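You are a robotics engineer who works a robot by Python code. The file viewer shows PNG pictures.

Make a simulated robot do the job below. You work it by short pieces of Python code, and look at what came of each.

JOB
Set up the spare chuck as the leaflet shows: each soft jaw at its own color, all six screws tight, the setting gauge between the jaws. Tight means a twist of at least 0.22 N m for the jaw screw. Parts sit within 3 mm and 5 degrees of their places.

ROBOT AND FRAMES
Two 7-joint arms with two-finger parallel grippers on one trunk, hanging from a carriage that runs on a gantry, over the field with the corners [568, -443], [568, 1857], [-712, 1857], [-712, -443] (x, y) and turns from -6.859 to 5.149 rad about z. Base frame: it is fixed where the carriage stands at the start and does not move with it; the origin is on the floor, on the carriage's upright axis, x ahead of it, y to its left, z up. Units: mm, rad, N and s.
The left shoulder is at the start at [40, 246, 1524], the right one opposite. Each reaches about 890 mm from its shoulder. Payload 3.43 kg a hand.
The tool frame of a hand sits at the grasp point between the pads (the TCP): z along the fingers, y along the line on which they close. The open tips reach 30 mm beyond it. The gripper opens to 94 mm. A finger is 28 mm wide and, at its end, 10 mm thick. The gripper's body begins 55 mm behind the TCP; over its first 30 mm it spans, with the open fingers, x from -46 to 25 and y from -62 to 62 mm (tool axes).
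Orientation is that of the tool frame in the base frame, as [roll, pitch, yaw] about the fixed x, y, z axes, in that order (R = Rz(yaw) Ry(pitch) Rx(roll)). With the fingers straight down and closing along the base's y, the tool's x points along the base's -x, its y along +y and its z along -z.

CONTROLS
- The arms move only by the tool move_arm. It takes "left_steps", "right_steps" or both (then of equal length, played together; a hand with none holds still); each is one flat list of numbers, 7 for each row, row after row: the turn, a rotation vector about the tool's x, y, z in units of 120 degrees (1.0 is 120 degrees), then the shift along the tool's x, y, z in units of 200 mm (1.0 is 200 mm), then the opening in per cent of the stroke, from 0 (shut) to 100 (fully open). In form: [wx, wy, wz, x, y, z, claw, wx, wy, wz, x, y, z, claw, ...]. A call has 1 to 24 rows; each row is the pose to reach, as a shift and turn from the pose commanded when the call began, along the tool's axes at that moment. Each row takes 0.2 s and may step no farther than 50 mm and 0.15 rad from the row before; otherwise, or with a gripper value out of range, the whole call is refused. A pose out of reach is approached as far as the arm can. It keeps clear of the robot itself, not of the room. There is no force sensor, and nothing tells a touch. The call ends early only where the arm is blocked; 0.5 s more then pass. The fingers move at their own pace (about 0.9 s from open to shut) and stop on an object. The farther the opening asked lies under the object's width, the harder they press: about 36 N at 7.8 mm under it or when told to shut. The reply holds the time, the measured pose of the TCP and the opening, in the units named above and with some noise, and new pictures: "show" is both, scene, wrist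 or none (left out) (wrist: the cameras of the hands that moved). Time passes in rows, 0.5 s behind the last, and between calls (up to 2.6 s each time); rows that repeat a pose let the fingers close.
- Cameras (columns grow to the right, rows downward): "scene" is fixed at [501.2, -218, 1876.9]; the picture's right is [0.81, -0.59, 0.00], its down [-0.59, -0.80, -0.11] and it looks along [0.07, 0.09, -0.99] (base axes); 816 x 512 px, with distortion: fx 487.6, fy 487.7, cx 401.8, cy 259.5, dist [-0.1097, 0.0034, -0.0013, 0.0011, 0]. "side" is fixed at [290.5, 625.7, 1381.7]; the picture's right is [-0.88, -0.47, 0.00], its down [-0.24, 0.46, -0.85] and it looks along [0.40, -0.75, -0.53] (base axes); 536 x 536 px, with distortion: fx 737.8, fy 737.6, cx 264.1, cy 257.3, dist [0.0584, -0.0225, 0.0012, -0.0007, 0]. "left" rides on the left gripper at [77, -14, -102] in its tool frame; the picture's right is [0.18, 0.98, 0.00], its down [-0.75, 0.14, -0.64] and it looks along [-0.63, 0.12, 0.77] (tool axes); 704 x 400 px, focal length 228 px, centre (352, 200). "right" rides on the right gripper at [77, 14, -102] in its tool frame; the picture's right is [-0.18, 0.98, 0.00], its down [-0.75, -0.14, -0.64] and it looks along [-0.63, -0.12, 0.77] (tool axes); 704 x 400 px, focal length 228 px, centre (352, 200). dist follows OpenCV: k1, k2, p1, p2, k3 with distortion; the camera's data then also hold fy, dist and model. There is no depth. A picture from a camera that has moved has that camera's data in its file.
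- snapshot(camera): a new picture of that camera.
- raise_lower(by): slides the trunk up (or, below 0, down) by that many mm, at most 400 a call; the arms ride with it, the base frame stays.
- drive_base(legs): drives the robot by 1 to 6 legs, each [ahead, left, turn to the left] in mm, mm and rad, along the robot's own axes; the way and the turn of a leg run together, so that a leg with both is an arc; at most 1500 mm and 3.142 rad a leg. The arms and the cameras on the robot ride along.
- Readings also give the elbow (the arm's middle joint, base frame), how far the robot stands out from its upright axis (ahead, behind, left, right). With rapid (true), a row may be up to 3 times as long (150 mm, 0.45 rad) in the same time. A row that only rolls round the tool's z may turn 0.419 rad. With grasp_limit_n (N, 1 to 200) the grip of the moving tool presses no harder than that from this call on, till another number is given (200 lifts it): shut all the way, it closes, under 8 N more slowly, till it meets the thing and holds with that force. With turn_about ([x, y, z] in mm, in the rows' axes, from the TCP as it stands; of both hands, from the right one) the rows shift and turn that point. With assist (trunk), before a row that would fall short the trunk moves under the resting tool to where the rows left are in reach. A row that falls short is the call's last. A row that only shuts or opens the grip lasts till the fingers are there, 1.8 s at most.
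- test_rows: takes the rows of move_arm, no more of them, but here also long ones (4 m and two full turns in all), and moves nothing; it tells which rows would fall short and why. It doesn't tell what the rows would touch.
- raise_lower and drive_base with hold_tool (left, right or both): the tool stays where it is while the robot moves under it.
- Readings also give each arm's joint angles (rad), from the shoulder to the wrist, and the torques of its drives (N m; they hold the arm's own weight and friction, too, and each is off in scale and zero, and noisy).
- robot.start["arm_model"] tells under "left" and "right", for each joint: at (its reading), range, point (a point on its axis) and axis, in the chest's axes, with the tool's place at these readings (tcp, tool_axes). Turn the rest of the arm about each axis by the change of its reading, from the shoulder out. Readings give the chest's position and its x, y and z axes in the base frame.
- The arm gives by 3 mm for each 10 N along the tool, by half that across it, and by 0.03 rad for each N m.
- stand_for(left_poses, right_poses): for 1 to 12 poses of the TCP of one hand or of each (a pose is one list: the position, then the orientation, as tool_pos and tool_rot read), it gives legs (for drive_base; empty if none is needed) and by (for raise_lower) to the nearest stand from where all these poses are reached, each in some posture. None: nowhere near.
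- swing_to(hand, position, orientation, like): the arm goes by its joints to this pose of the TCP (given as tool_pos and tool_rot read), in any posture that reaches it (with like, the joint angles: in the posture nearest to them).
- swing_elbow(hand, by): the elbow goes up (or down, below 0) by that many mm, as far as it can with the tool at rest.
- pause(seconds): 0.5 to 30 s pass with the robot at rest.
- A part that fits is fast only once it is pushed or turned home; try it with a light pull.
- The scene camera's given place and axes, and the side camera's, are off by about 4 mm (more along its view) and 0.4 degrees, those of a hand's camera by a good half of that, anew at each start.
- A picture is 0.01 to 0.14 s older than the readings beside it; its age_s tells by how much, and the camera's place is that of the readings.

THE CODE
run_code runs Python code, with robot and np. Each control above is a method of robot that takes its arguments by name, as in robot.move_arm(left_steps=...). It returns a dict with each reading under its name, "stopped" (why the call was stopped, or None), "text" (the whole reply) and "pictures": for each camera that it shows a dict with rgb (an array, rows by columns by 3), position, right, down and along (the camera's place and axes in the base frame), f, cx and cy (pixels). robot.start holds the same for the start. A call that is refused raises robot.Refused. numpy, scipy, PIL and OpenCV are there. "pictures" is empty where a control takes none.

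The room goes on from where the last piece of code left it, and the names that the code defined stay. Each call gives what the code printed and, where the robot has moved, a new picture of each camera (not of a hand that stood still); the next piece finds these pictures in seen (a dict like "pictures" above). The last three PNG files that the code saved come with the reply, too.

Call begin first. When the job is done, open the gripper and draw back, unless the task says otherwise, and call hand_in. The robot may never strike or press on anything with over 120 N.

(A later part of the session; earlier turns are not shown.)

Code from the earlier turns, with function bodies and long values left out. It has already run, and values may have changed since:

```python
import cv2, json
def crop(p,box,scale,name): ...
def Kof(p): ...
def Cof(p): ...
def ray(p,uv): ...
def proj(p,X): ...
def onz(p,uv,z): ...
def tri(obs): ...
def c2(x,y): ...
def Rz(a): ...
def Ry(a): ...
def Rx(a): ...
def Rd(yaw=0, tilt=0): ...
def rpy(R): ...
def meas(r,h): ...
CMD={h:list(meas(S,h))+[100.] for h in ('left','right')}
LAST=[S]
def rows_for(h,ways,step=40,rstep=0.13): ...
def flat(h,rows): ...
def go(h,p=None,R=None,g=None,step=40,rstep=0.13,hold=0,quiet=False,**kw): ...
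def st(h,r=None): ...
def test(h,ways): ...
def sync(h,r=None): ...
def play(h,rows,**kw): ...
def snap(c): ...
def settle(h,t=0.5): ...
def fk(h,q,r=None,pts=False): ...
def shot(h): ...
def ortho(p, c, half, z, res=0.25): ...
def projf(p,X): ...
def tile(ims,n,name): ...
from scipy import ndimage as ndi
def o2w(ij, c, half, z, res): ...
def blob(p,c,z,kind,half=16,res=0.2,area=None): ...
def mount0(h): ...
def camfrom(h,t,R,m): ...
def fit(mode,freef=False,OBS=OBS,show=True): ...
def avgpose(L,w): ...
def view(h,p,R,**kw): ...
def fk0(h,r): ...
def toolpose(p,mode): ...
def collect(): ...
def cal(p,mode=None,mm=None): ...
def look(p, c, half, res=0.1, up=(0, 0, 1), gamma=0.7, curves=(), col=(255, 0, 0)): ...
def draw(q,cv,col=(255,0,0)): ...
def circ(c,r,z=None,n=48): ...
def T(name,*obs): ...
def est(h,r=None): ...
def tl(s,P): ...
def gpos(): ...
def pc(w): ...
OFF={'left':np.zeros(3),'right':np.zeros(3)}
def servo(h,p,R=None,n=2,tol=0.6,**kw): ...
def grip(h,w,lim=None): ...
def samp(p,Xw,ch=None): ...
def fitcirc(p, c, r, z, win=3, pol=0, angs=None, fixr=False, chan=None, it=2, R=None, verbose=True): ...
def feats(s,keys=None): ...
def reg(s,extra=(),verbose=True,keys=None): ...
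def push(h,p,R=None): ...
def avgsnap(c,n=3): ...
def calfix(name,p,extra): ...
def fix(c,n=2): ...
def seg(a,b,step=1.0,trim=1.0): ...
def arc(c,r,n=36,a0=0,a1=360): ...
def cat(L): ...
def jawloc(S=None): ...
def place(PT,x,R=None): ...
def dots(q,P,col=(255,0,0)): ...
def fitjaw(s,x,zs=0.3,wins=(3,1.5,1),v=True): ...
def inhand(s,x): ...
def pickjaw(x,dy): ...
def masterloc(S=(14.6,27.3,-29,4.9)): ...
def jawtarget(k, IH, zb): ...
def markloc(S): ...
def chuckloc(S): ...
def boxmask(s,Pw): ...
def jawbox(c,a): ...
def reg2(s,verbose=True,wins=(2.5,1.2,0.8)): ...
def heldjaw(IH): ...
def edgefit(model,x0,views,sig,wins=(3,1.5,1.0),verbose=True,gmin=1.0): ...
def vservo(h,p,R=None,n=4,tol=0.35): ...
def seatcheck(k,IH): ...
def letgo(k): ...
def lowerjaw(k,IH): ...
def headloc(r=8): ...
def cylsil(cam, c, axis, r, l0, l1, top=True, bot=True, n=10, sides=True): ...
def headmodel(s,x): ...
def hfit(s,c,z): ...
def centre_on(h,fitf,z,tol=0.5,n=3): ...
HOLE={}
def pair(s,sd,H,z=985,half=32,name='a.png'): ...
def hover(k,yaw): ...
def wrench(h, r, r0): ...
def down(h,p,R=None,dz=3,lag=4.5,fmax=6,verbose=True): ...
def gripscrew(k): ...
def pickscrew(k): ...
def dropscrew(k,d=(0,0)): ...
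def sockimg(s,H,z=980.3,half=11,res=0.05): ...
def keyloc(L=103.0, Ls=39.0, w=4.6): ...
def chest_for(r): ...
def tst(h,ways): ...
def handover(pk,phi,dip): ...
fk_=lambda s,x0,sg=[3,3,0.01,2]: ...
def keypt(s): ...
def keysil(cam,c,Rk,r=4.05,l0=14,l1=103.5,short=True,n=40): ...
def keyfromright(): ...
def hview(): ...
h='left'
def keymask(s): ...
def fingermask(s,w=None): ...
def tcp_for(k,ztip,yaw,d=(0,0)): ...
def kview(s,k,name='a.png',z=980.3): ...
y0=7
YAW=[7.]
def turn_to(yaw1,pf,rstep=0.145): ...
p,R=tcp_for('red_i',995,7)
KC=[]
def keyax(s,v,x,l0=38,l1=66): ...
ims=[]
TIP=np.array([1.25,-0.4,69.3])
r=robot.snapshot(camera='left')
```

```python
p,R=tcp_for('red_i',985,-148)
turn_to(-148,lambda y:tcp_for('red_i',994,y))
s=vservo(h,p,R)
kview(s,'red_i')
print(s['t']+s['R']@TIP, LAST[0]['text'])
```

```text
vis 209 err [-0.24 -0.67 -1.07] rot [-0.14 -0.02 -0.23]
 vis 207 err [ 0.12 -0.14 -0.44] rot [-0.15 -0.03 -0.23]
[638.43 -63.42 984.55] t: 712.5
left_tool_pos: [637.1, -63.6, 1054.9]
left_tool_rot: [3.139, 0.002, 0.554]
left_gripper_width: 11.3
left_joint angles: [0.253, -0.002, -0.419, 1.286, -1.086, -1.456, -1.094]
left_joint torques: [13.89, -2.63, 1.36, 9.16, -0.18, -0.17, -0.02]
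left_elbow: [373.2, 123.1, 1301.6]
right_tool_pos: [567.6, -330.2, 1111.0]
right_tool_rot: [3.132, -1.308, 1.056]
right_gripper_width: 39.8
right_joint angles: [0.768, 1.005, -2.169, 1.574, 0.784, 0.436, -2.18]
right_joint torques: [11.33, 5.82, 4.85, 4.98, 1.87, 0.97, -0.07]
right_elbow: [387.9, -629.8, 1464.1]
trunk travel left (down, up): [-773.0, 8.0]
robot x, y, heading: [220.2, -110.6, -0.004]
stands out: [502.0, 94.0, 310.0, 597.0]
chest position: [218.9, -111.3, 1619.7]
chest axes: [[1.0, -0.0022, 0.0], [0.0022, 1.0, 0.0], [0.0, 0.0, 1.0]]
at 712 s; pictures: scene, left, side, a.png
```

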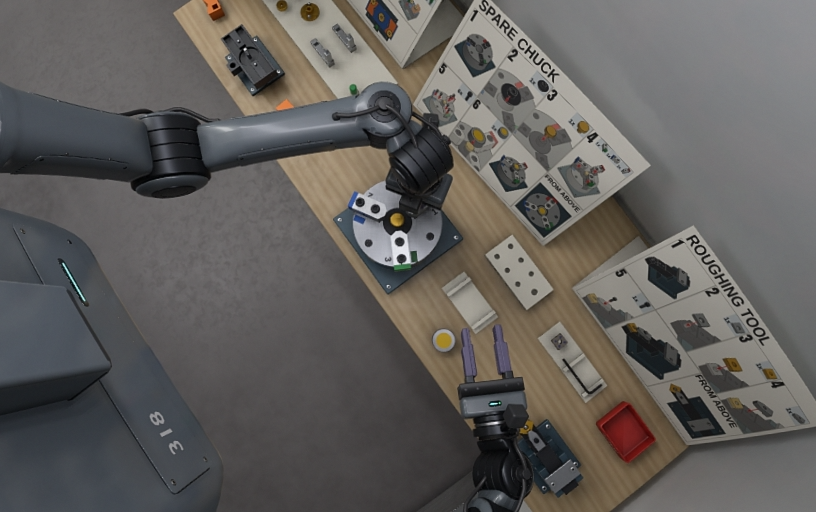

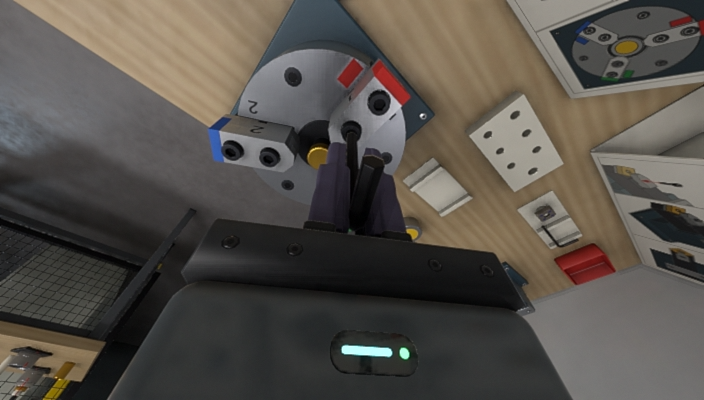

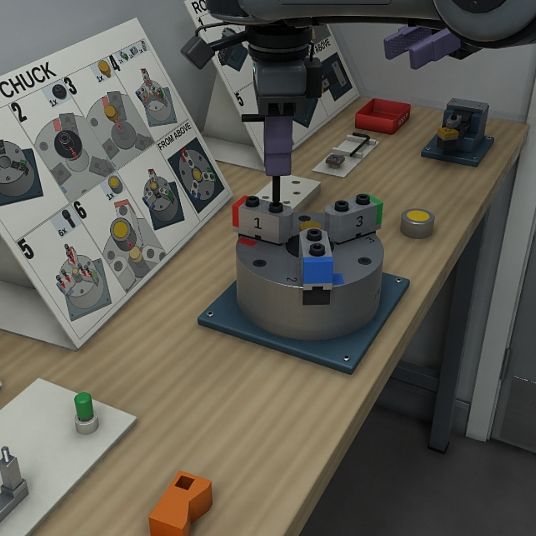

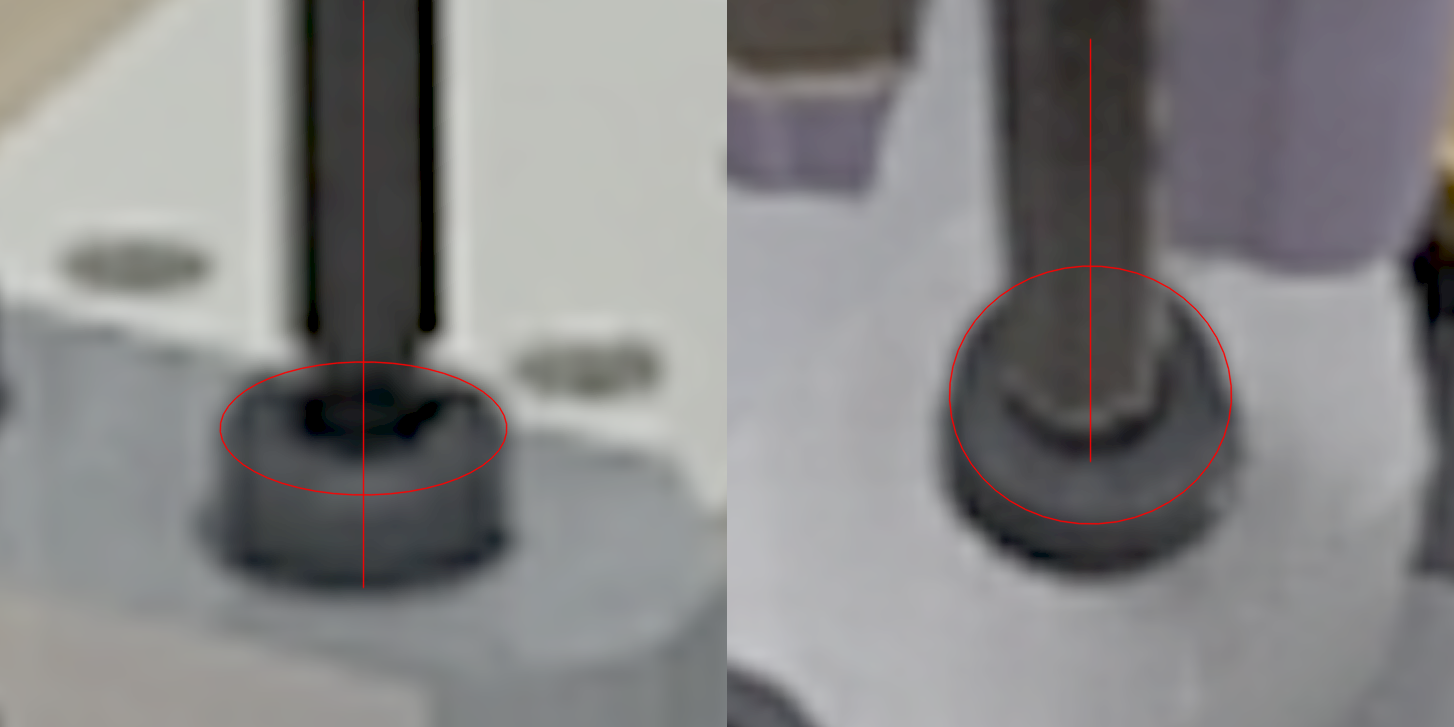

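```python
r0=LAST[0]
def tipnow():
    t,Rm=est(h); return t+Rm@TIP
def yawof(R): 
    x=-R[:,0]; return np.degrees(np.arctan2(x[1],x[0]))
print(yawof(Rd(-148)),tipnow())
for z in [982,980,978,976.5,975,973.5]:
    p,R=tcp_for('red_i',z,-148)
    r=go(h,p+OFF[h],R,quiet=True); F=wrench(h,r,r0); tp=tipnow()
    print(z,tp,F,yawof(est(h)[1]))
    if tp[2]-z>1.8 or F[2]>7: break
s=reg2(cal(shot(h))); print(s['t']+s['R']@TIP); kview(s,'red_i')
```

```text
-148.0 [638.62 -62.67 985.52]
982 [638.2  -63.13 981.87] [-0.08  0.8   0.6  -0.12  0.14  0.02] -148.19831598080228
980 [638.97 -63.19 980.04] [-0.59  0.12  0.99 -0.02 -0.35  0.02] -148.23023003785053
978 [638.7  -62.78 978.01] [-0.61  1.11  2.15 -0.14  0.21 -0.  ] -148.2169836415309
976.5 [638.46 -63.12 977.21] [-1.69  0.73  3.41 -0.05  0.06  0.01] -148.19226929980806
975 [639.02 -63.   975.25] [-1.82  0.73  3.33 -0.07  0.08  0.1 ] -148.17164724293104
973.5 [639.25 -63.34 974.86] [-1.35  0.49  3.42  0.03 -0.35  0.05] -148.1887557013542
fit [-0.22 -0.03 -0.7  -0.01 -0.02 -0.02] n 205 of 360 inl 203
[638.85 -63.35 974.07]
at 716 s; pictures: scene, left, side, a.png
```

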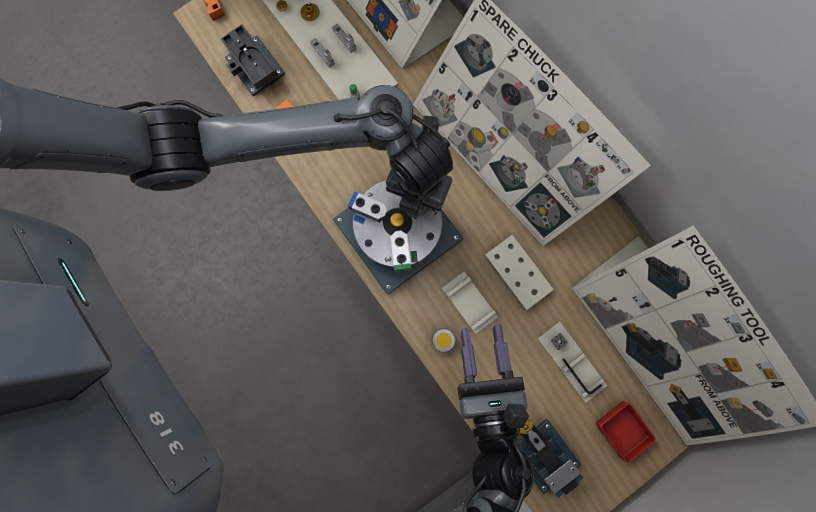

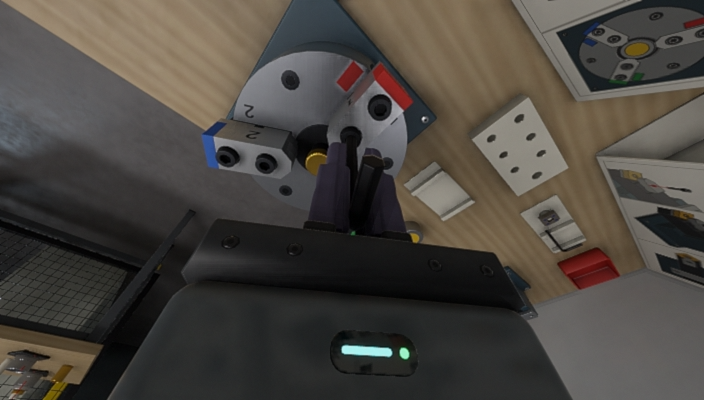

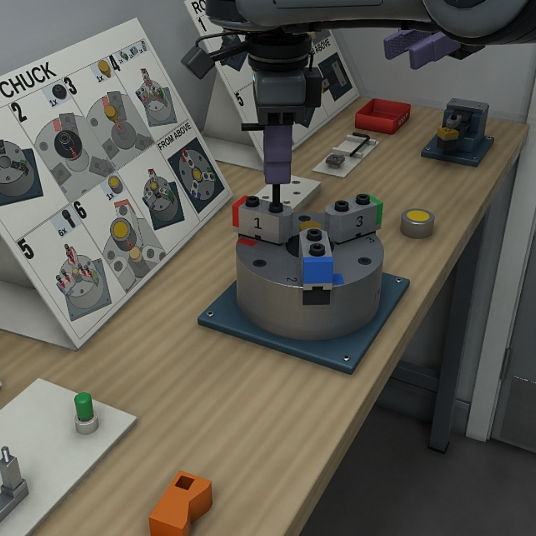

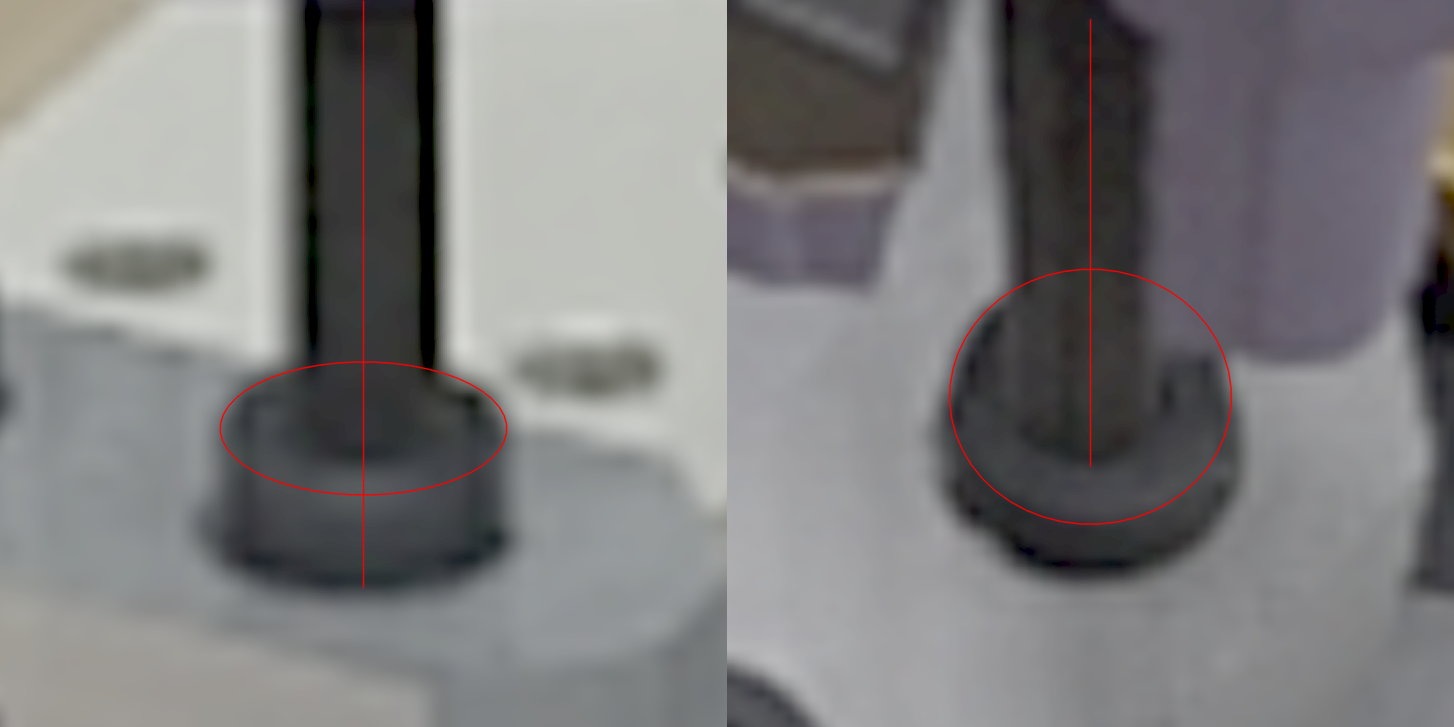

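```python
for z in [972.5,971.5]:
    p,R=tcp_for('red_i',z,-148)
    r=go(h,p+OFF[h],R,quiet=True); F=wrench(h,r,r0); tp=tipnow()
    print(z,tp,F,yawof(est(h)[1]))
    if tp[2]-z>2.2 or F[2]>9: break
ZC=z
def wrapd(a): return (a+180)%360-180
def rep(tag=''):
    r=LAST[0]; q=np.array(r[h+'_joint angles']); tq=np.array(r[h+'_joint torques'])
    lag=wrapd(yawof(fk0(h,r)[1])-YAW[0]); lag2=wrapd(yawof(meas(r,h)[1])-YAW[0])
    print(tag,'yaw',round(YAW[0],1),'lag %.2f %.2f'%(lag,lag2),'tip',tipnow(),'tq',tq,'q7',q[6],'w',r[h+'_gripper_width'])
for y in [-168,-188,-208,-228]:
    turn_to(y,lambda y:tcp_for('red_i',ZC,y)); rep()
s=reg2(cal(shot(h))); print(s['t']+s['R']@TIP); kview(s,'red_i')
```

```text
972.5 [638.5  -63.92 974.49] [ 0.67  0.66  5.8   0.13  0.14 -0.01] -148.25404728495553
971.5 [638.66 -63.79 974.34] [-1.77  1.64 11.02 -0.09 -0.05  0.03] -148.14680029964103
 yaw -168.0 lag 0.20 0.20 tip [640.3  -62.46 973.7 ] tq [11.62 -1.32  1.13  5.73 -0.38 -0.18 -0.05] q7 -1.262 w 11.3
 yaw -188.0 lag 0.44 0.49 tip [640.16 -62.14 973.34] tq [11.93 -0.59  1.95  5.62 -0.37 -0.16 -0.11] q7 -1.45 w 11.3
 yaw -208.0 lag 0.04 0.04 tip [640.57 -63.52 974.77] tq [14.1  -0.61  2.95  6.16 -0.24 -0.42 -0.03] q7 -1.679 w 11.3
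 yaw -228.0 lag -0.09 -0.01 tip [639.49 -63.67 974.63] tq [14.32 -0.22  3.59  5.45 -0.36 -0.16 -0.01] q7 -1.943 w 11.3
fit [-0.35 -0.15 -0.52 -0.01  0.02  0.01] n 207 of 360 inl 198
[639.23 -63.71 973.54]
at 721 s; pictures: scene, left, side, a.png
```

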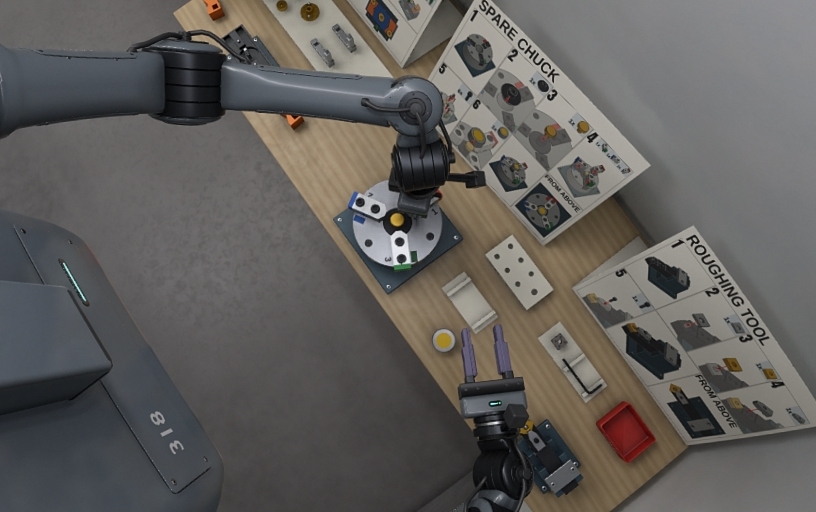

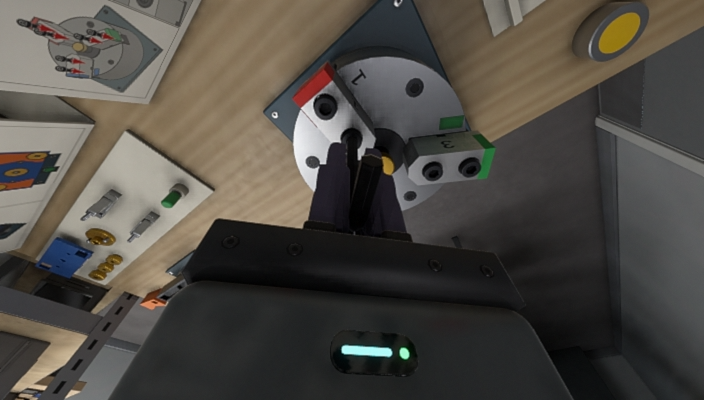

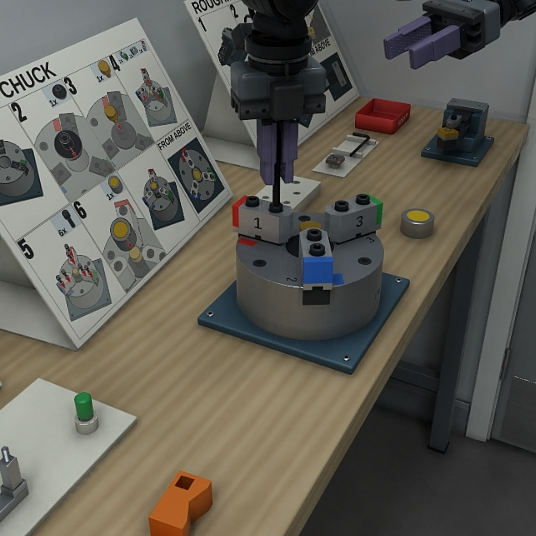

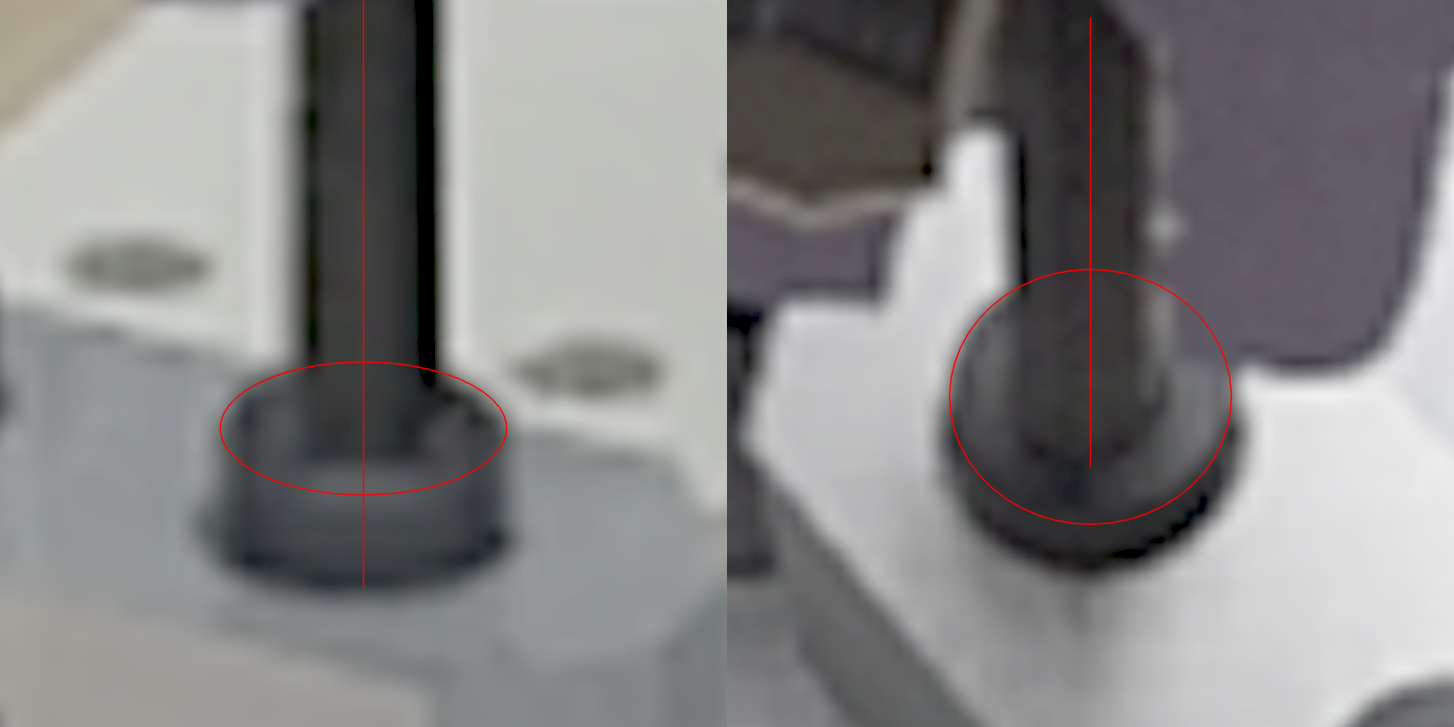

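```python
turn_to(-223,lambda y:tcp_for('red_i',973.5,y))
p,R=tcp_for('red_i',990,-223); go(h,p+OFF[h],R,quiet=True,step=6); rep('up')
SOCK={'red_o':7,'red_i':(-228+10)%60,'blue_o':28,'blue_i':57,'green_o':52,'green_i':52}
print(tst(h,[tcp_for('red_i',990,y) for y in np.arange(-223,181,20)])[:600])
turn_to(150,lambda y:tcp_for('red_i',990,y)); rep('rewound')
DR=[]
for y in range(150,-211,-30):
    if y!=150: turn_to(y,lambda y:tcp_for('red_i',990,y))
    s=reg2(cal(shot(h)),verbose=False); tv=s['t']+s['R']@TIP; tr=tipnow(); H=np.r_[HOLE['red_i'][:2],990]
    DR.append((y,tv-H,tr-H,np.array(LAST[0][h+'_joint angles']),np.array(LAST[0][h+'_joint torques'])))
    print(y,edgefit.inl,'vis',tv-H,'read',tr-H,'q',DR[-1][3],'tq7',DR[-1][4][6],LAST[0]['chest position'])
```

```text
up yaw -223.0 lag 0.14 0.26 tip [639.18 -62.45 990.73] tq [16.79 -1.03  4.17  7.96 -0.23 -0.16  0.03] q7 -1.805 w 11.3
left hand would fall short: row 11, 12, 13 (row 11: joint 3, 7 at its end (1 is at the shoulder); short by 1.0 mm and 0.559 rad; another posture of the arm reaches the last pose; with assist the robot looks for a place from which the rows are in reach)
rewound yaw 150.0 lag 0.29 0.26 tip [638.3  -61.63 989.5 ] tq [12.67 -6.59 -1.03  9.16 -0.26 -0.07 -0.06] q7 2.21 w 11.3
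150 212 vis [ 0.09  0.75 -0.49] read [0.2  1.06 0.62] q [ 0.14 -0.16 -0.57  1.33  1.01 -1.51  2.21] tq7 -0.04 [219.6, -111.0, 1619.5]
120 205 vis [-0.5   0.08 -0.38] read [-0.31  0.09  0.77] q [ 0.12 -0.11 -0.58  1.38  0.77 -1.54  1.91] tq7 -0.01 [219.6, -111.0, 1619.5]
90 213 vis [ 0.28  0.29 -0.54] read [-0.24 -0.18  0.16] q [ 0.1  -0.08 -0.56  1.42  0.53 -1.54  1.6 ] tq7 0.02 [219.6, -111.0, 1619.5]
60 184 vis [-0.12  0.82 -0.9 ] read [ 0.33  0.92 -0.23] q [ 0.09 -0.06 -0.52  1.44  0.29 -1.55  1.28] tq7 0.03 [219.6, -111.0, 1619.5]
30 190 vis [ 0.16  0.24 -0.72] read [-0.54  0.5  -0.35] q [ 0.09 -0.05 -0.48  1.45  0.05 -1.55  0.97] tq7 0.04 [219.6, -111.0, 1619.5]
0 175 vis [0.16 0.93 0.32] read [0.08 1.16 0.77] q [ 0.1  -0.04 -0.45  1.45 -0.2  -1.55  0.65] tq7 -0.01 [219.6, -111.0, 1619.5]
-30 192 vis [ 1.05 -0.01 -0.53] read [ 1.14  0.39 -0.03] q [ 0.12 -0.04 -0.41  1.42 -0.44 -1.55  0.33] tq7 0.0 [219.6, -111.0, 1619.5]
-60 210 vis [ 0.03 -0.18 -0.47] read [0.05 0.33 0.32] q [ 0.16 -0.04 -0.37  1.38 -0.77 -1.53  0.1 ] tq7 0.04 [219.6, -111.0, 1619.0]
-90 196 vis [-1.25  0.3  -0.33] read [-1.46  0.32  1.07] q [ 0.22 -0.03 -0.38  1.32 -1.01 -1.51 -0.18] tq7 0.02 [219.6, -111.0, 1619.0]
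-120 195 vis [-0.34  0.36 -0.59] read [-0.37  0.78  0.27] q [ 0.29  0.   -0.43  1.26 -1.23 -1.44 -0.45] tq7 -0.01 [219.6, -111.0, 1619.0]
-150 215 vis [ 0.02 -0.02 -0.6 ] read [-0.03  0.52 -0.21] q [ 0.3   0.01 -0.45  1.25 -1.25 -1.42 -0.94] tq7 0.0 [219.6, -111.0, 1619.1]
-180 218 vis [-0.25  0.4  -0.3 ] read [0.16 0.96 0.36] q [ 0.3   0.01 -0.44  1.26 -1.24 -1.43 -1.48] tq7 0.02 [219.6, -111.0, 1619.4]
-210 214 vis [0.09 0.29 0.17] read [0.72 0.41 0.69] q [ 0.29  0.01 -0.44  1.26 -1.24 -1.44 -2.  ] tq7 0.01 [219.6, -111.0, 1619.8]
at 754 s; pictures: scene, left, side
```

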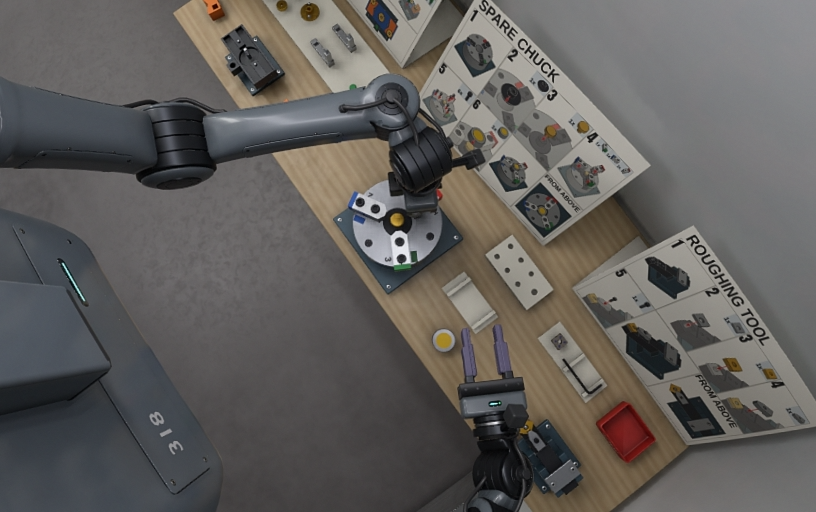

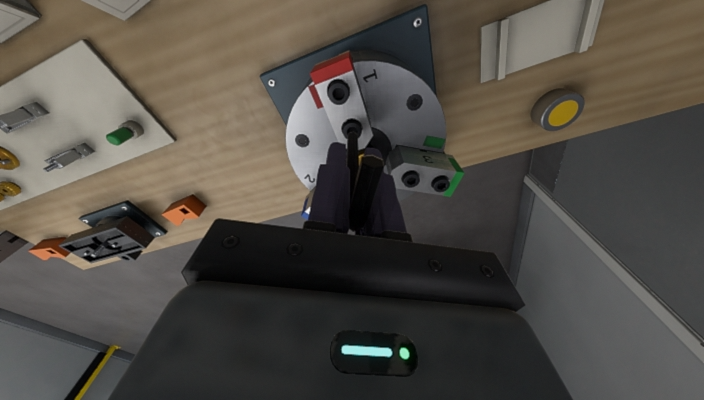

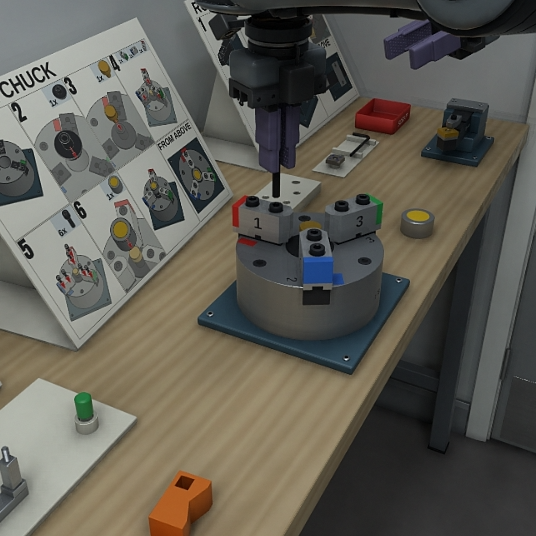

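```python
import time
T0=time.time()
BOT={k:974.2 for k in HOLE}; BOT['red_i']=973.8   # tip height at the socket bottom
TURN={k:0. for k in HOLE}; TURN['red_i']=70.
def tq7(): return LAST[0][h+'_joint torques'][6]
def lagd():
    r=LAST[0]; return 0.5*(wrapd(yawof(fk0(h,r)[1])-YAW[0])+wrapd(yawof(meas(r,h)[1])-YAW[0]))
def vtip():
    s=reg2(cal(shot(h)),verbose=False); return s['t']+s['R']@TIP,s
def insert(k,y0,show=False):
    zt=BOT[k]+6.1+4
    turn_to(y0,lambda y:tcp_for(k,zt+4,y))
    p,R=tcp_for(k,zt,y0); s=vservo(h,p,R,tol=0.45); r0=LAST[0]
    if show: kview(s,k,z=BOT[k]+6.1)
    for z in (BOT[k]+4,BOT[k]+1.5,BOT[k]-0.5):
        p,R=tcp_for(k,z,y0); r=go(h,p+OFF[h],R,quiet=True); F=wrench(h,r,r0); tp=tipnow()
        print('  in',round(z,1),tp-np.r_[HOLE[k][:2],z],'F',F[:3])
        if tp[2]-z>2.4 and z>BOT[k]: print('  not in'); return False
    return tp[2]-z<2.6
ok=insert('red_i',142,True); print(ok)
if ok:
    z0=BOT['red_i']-1.0; PITCH=1.5; y0=YAW[0]
    for y in np.arange(y0-30,-219,-30):
        turn_to(y,lambda y:tcp_for('red_i',z0+(y-y0)/360*PITCH,y)); rep()
        if abs(tq7())>0.2 or lagd()>1.0: break
    tv,s=vtip(); print('vis tip',tv); kview(s,'red_i','b.png')
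print(time.time()-T0)
```

```text
 vis 210 err [-0.08  0.93 -0.3 ] rot [ 0.    0.05 -0.17]
 vis 210 err [ 0.1  -0.5   0.85] rot [ 0.01  0.01 -0.19]
 vis 211 err [-0.02 -0.62 -0.3 ] rot [-0.01 -0.01 -0.22]
 vis 206 err [-0.23  0.8  -0.41] rot [ 0.02  0.02 -0.23]
 vis 202 err [-0.17 -0.04  0.1 ] rot [ 0.02  0.02 -0.18]
  in 977.8 [0.15 0.57 1.86] F [ 0.28 -0.23  5.96]
  in 975.3 [ 2.04 -0.33  4.07] F [ 0.99 -0.96  9.37]
  not in
False
20.472217559814453
at 770 s; pictures: scene, left, side, a.png
```

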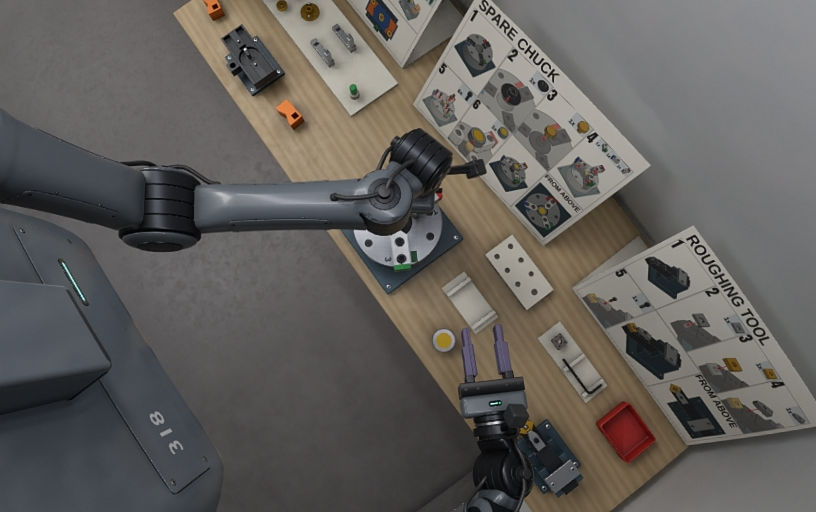

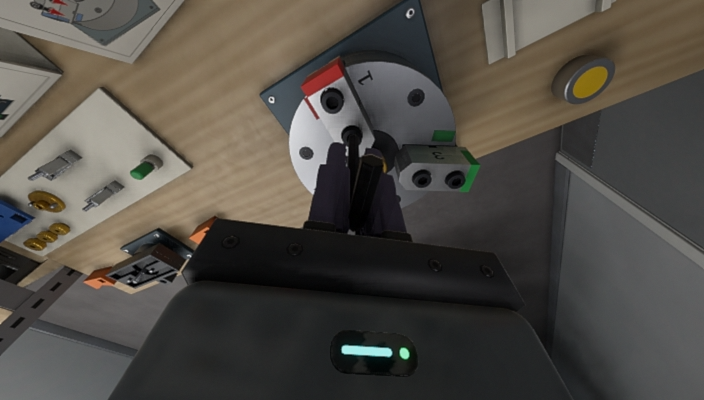

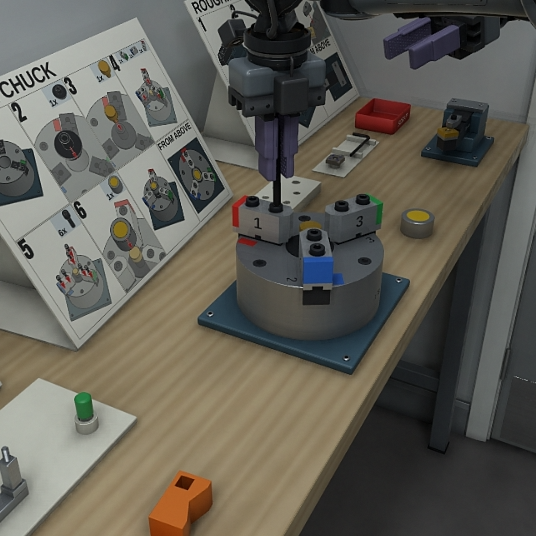

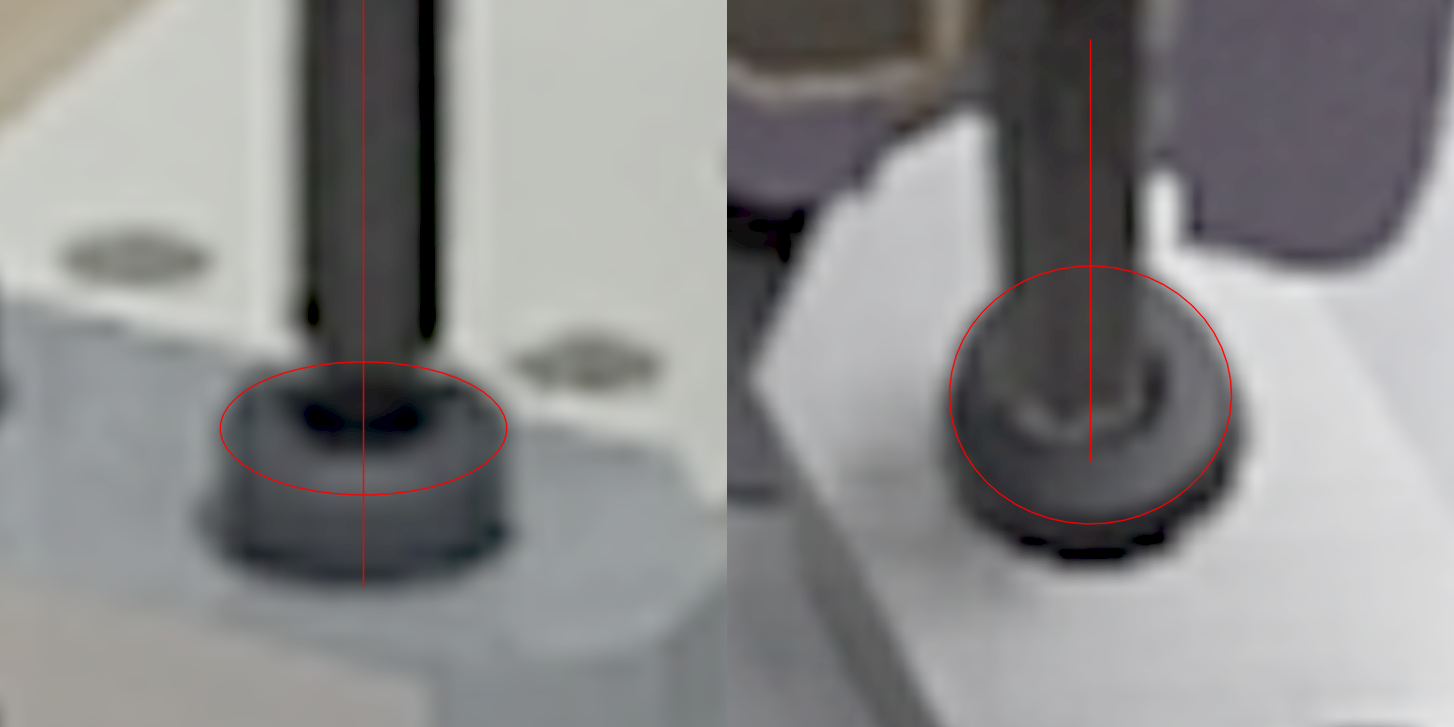

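```python
p,R=tcp_for('red_i',994,142); go(h,p+OFF[h],R,quiet=True,step=8)
s=reg2(cal(shot(h))); sd=fix('side',3)
tv=s['t']+s['R']@TIP; print(tv)
H=np.r_[HOLE['red_i'][:2],980]
ax=tl(s,[TIP,TIP-[0,0,30]])
def hexa(c,a,r=4.62): 
    t=np.radians(a+np.arange(7)*60); return np.c_[c[0]+r*np.cos(t),c[1]+r*np.sin(t),np.full(7,c[2])]
ims=[look(v,H+[0,0,10],24,0.066,gamma=0.5,curves=[ax,circ(H,7.9),hexa(H,22)])['rgb'] for v in (sd,s)]
ims+=[look(v,H+[0,0,10],24,0.066,gamma=0.5)['rgb'] for v in (sd,s)]
tile(ims,2,'a.png')
```

```text
fit [-0.33 -0.63 -0.17 -0.03  0.02  0.01] n 219 of 360 inl 213
[637.65 -62.55 993.52]
at 771 s; pictures: scene, left, side, a.png
```

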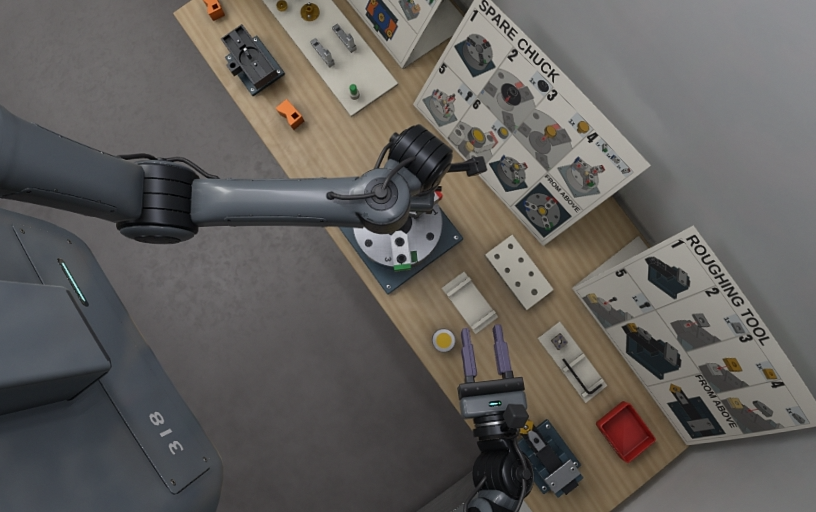

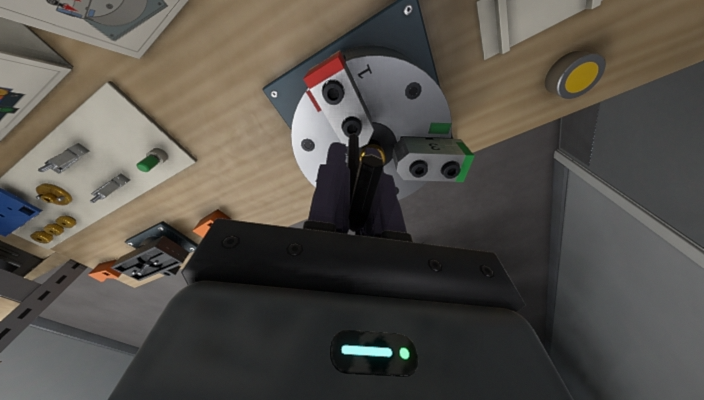

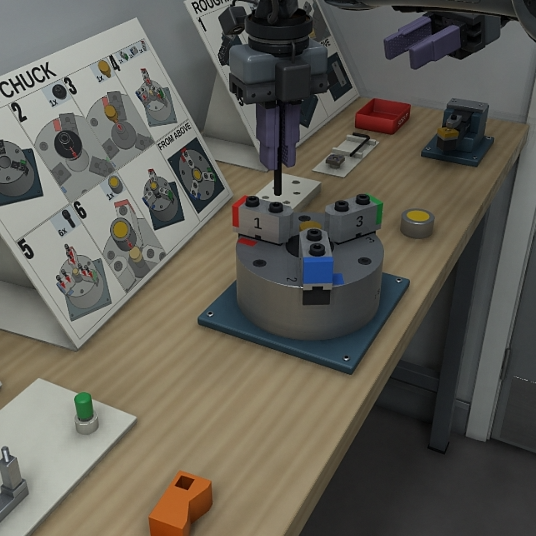

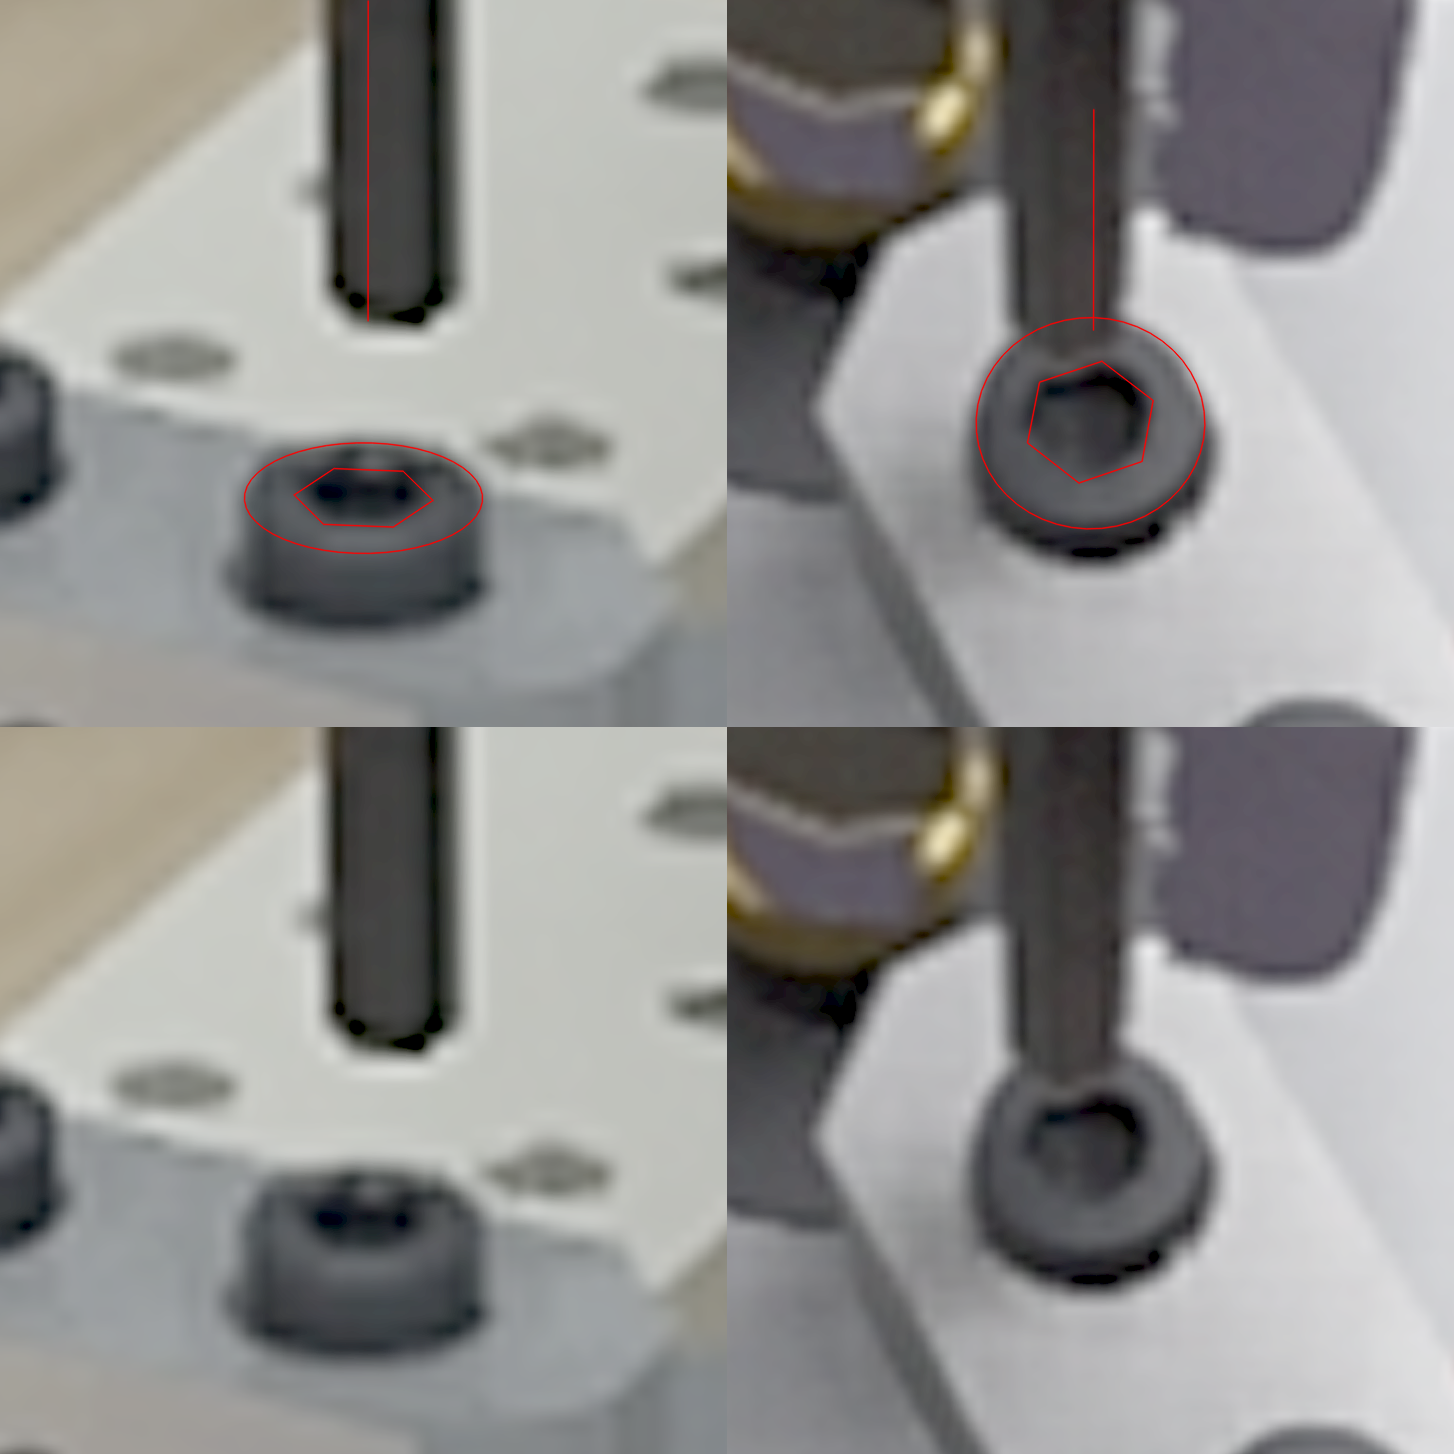

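```python
KX=[np.array([1.25,-2.0])]
def keymodel(s,v,x,l0=36,l1=66):
    # x: tip x,y in the tool frame, radius ; key pivots about z=-5
    c=tl(s,[x[0],x[1],69.3]); a=np.array([x[0]-0.5,x[1],74.3]); a=s['R']@a/np.linalg.norm(a)
    return cylsil(v['position'],c,a,x[2],l0-69.3,l1-69.3,top=False,bot=False,n=24)
def keyfit(s,sd,name=None):
    out=[]; A=[]; b=[]
    s2={k:v for k,v in s.items() if k!='mask'}
    for v,l0 in ((sd,40),(s2,42)):
        c=tl(s,[KX[0][0],KX[0][1],69.3]); u=np.cross(s['R'][:,2],c-v['position']); u=s['R'].T@(u/np.linalg.norm(u)); u=u[:2]
        best=None
        for d0 in (-1.2,0,1.2):
            x=edgefit(lambda x:keymodel(s,v,np.r_[KX[0]+u*x[0],x[1]],l0),[d0,4.0],[v],[2,0.25],wins=(1.5,1.0),verbose=False)
            if best is None or edgefit.inl>best[0]: best=(edgefit.inl,x)
        n,x=best; out.append((n,u,x))
        wt=(1 if n>=16 else 0.3 if n>=10 else 0.02); A.append(u*wt); b.append(x[0]*wt)
    A+= [np.array([.25,0]),np.array([0,.12])]; b+=[0,0]
    d=np.linalg.lstsq(np.array(A),np.array(b),rcond=None)[0]; KX[0]=KX[0]+d
    print('  key',KX[0],[(n,np.round(u,2).tolist(),np.round(x,2).tolist()) for n,u,x in out])
    if name:
        c=tl(s,[KX[0][0],KX[0][1],62])
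        tile([dots(look(v,c,22,0.07,gamma=0.5),keymodel(s,v,np.r_[KX[0],4.0])[0])['rgb'] for v in (sd,s)],2,name)
    return np.r_[KX[0],69.3]
keyfit(s,sd,'a.png'); keyfit(s,sd)
```

```text
key [-2.21 -0.6 ] [(48, [-0.42, 0.91], [3.12, 4.34]), (30, [-0.16, -0.99], [-0.51, 3.64])]
  key [0.74 1.53] [(48, [-0.42, 0.91], [0.37, 4.35]), (47, [-0.17, -0.99], [-2.91, 3.87])]
at 771 s; pictures: a.png
```

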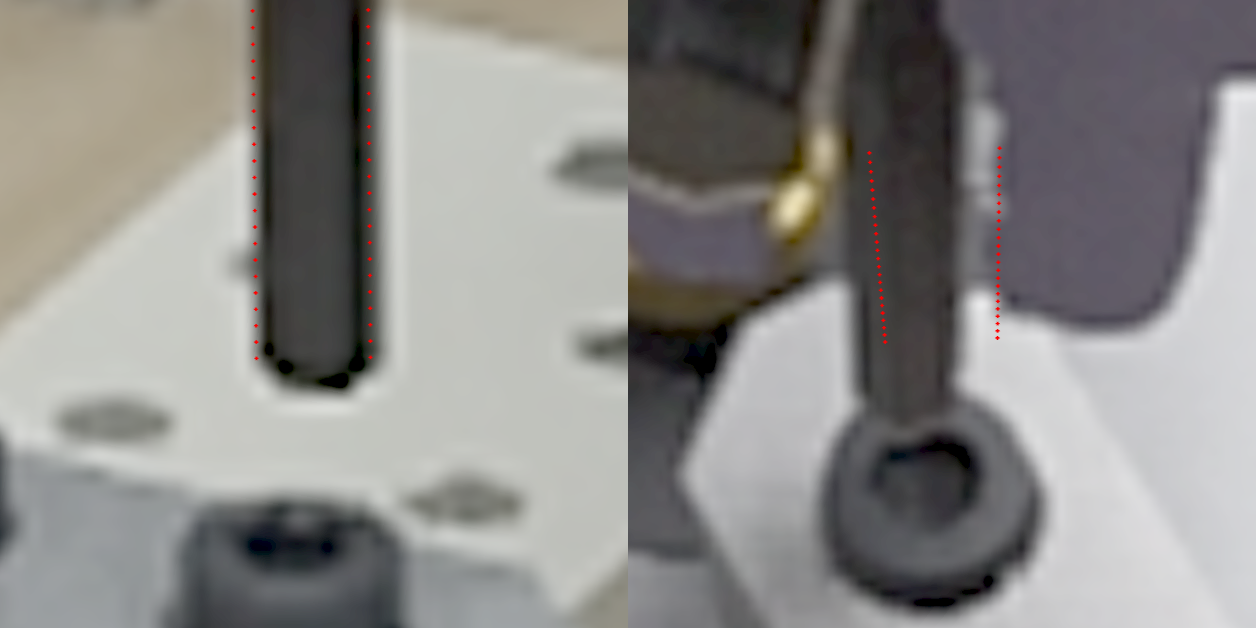

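```python
def sockfit(s,k,z,name=None,res=0.08):
    H=np.r_[HOLE[k][:2],z]
    # outer circle centre from the rim, then six-fold harmonic of darkness on a ring
    o=ortho(s,H,11,z,res); g=o.astype(float).mean(2); n=g.shape[0]; c=(n-1)/2
    t=np.radians(np.arange(0,360,3)); best=[]
    def samp(dx,dy,r): return ndi.map_coordinates(g,[c-(dx+r*np.cos(t))/res,c-(dy+r*np.sin(t))/res],order=1)
    def hexr(a,af): return af/np.cos((t-np.radians(a))%(np.pi/3)-np.pi/6)
    for a in range(0,60,3):
        b=max((np.mean(np.clip(samp(dx,dy,hexr(a,af)+0.5)-samp(dx,dy,hexr(a,af)-0.5),-5,18)),dx,dy,af) for dx in np.arange(-.9,1,.3) for dy in np.arange(-.9,1,.3) for af in (3.8,4.0,4.2))
        best.append((b[0],a)+b[1:])
    B=np.array(best); z6=(B[:,0]*np.exp(6j*np.radians(B[:,1]))).sum(); a=np.degrees(np.angle(z6))/6%60
    i=B[:,0].argmax()
    im=np.clip((o.astype(float)-5)*4,0,255).astype(np.uint8); im2=im.copy()
    pts=np.array([[c-(B[i,3]+4.62*np.sin(u))/res,c-(B[i,2]+4.62*np.cos(u))/res] for u in np.radians(a+60*np.arange(6))])
    for q in pts: cv2.circle(im2,tuple(int(round(v)) for v in q),2,(255,0,0),-1)
    return a,abs(z6)/10,B[i],im2
res=[sockfit(s,'red_i',980)]; ims=[res[0][3]]; print(res[0][:3])
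for y in (27,-30):
    turn_to(y,lambda y:tcp_for('red_i',998,y))
    s=reg2(cal(shot(h)),verbose=False); sd=fix('side',3); keyfit(s,sd,'b.png'); keyfit(s,sd)
    res.append(sockfit(s,'red_i',980)); ims.append(res[-1][3]); print(res[-1][:3])
    res.append(sockfit(s,'red_o',980.3)); ims.append(res[-1][3]); print('o',res[-1][:3])
tile(ims,3,'a.png')
```

```text
(np.float64(23.723601039143052), np.float64(0.23726053778268447), array([14.18, 18.  , -0.3 , -0.  ,  4.  ]))
  key [0.72 1.73] [(48, [1.0, 0.0], [-0.02, 4.17]), (48, [-0.2, -0.98], [-0.19, 3.79])]
  key [0.72 1.74] [(48, [1.0, 0.0], [0.0, 4.18]), (48, [-0.2, -0.98], [-0.01, 3.79])]
(np.float64(10.536093264488263), np.float64(0.27825226297633965), array([16.77, 12.  , -0.  ,  0.3 ,  4.2 ]))
o (np.float64(28.788998702192828), np.float64(0.04497100382079194), array([ 1.72, 30.  ,  0.3 ,  0.9 ,  3.8 ]))
  key [1.59 1.48] [(48, [0.55, -0.84], [0.77, 4.24]), (45, [-0.2, -0.98], [0.01, 3.84])]
  key [1.79 1.53] [(48, [0.55, -0.84], [0.09, 4.24]), (45, [-0.2, -0.98], [-0.1, 3.8])]
(np.float64(18.30224602226316), np.float64(0.5310982892944995), array([15.94, 18.  , -0.  ,  0.3 ,  4.2 ]))
o (np.float64(25.714513695161916), np.float64(0.2176106514177368), array([ 3.78, 27.  ,  0.9 ,  0.9 ,  3.8 ]))
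at 777 s; pictures: scene, left, side, b.png, a.png
```

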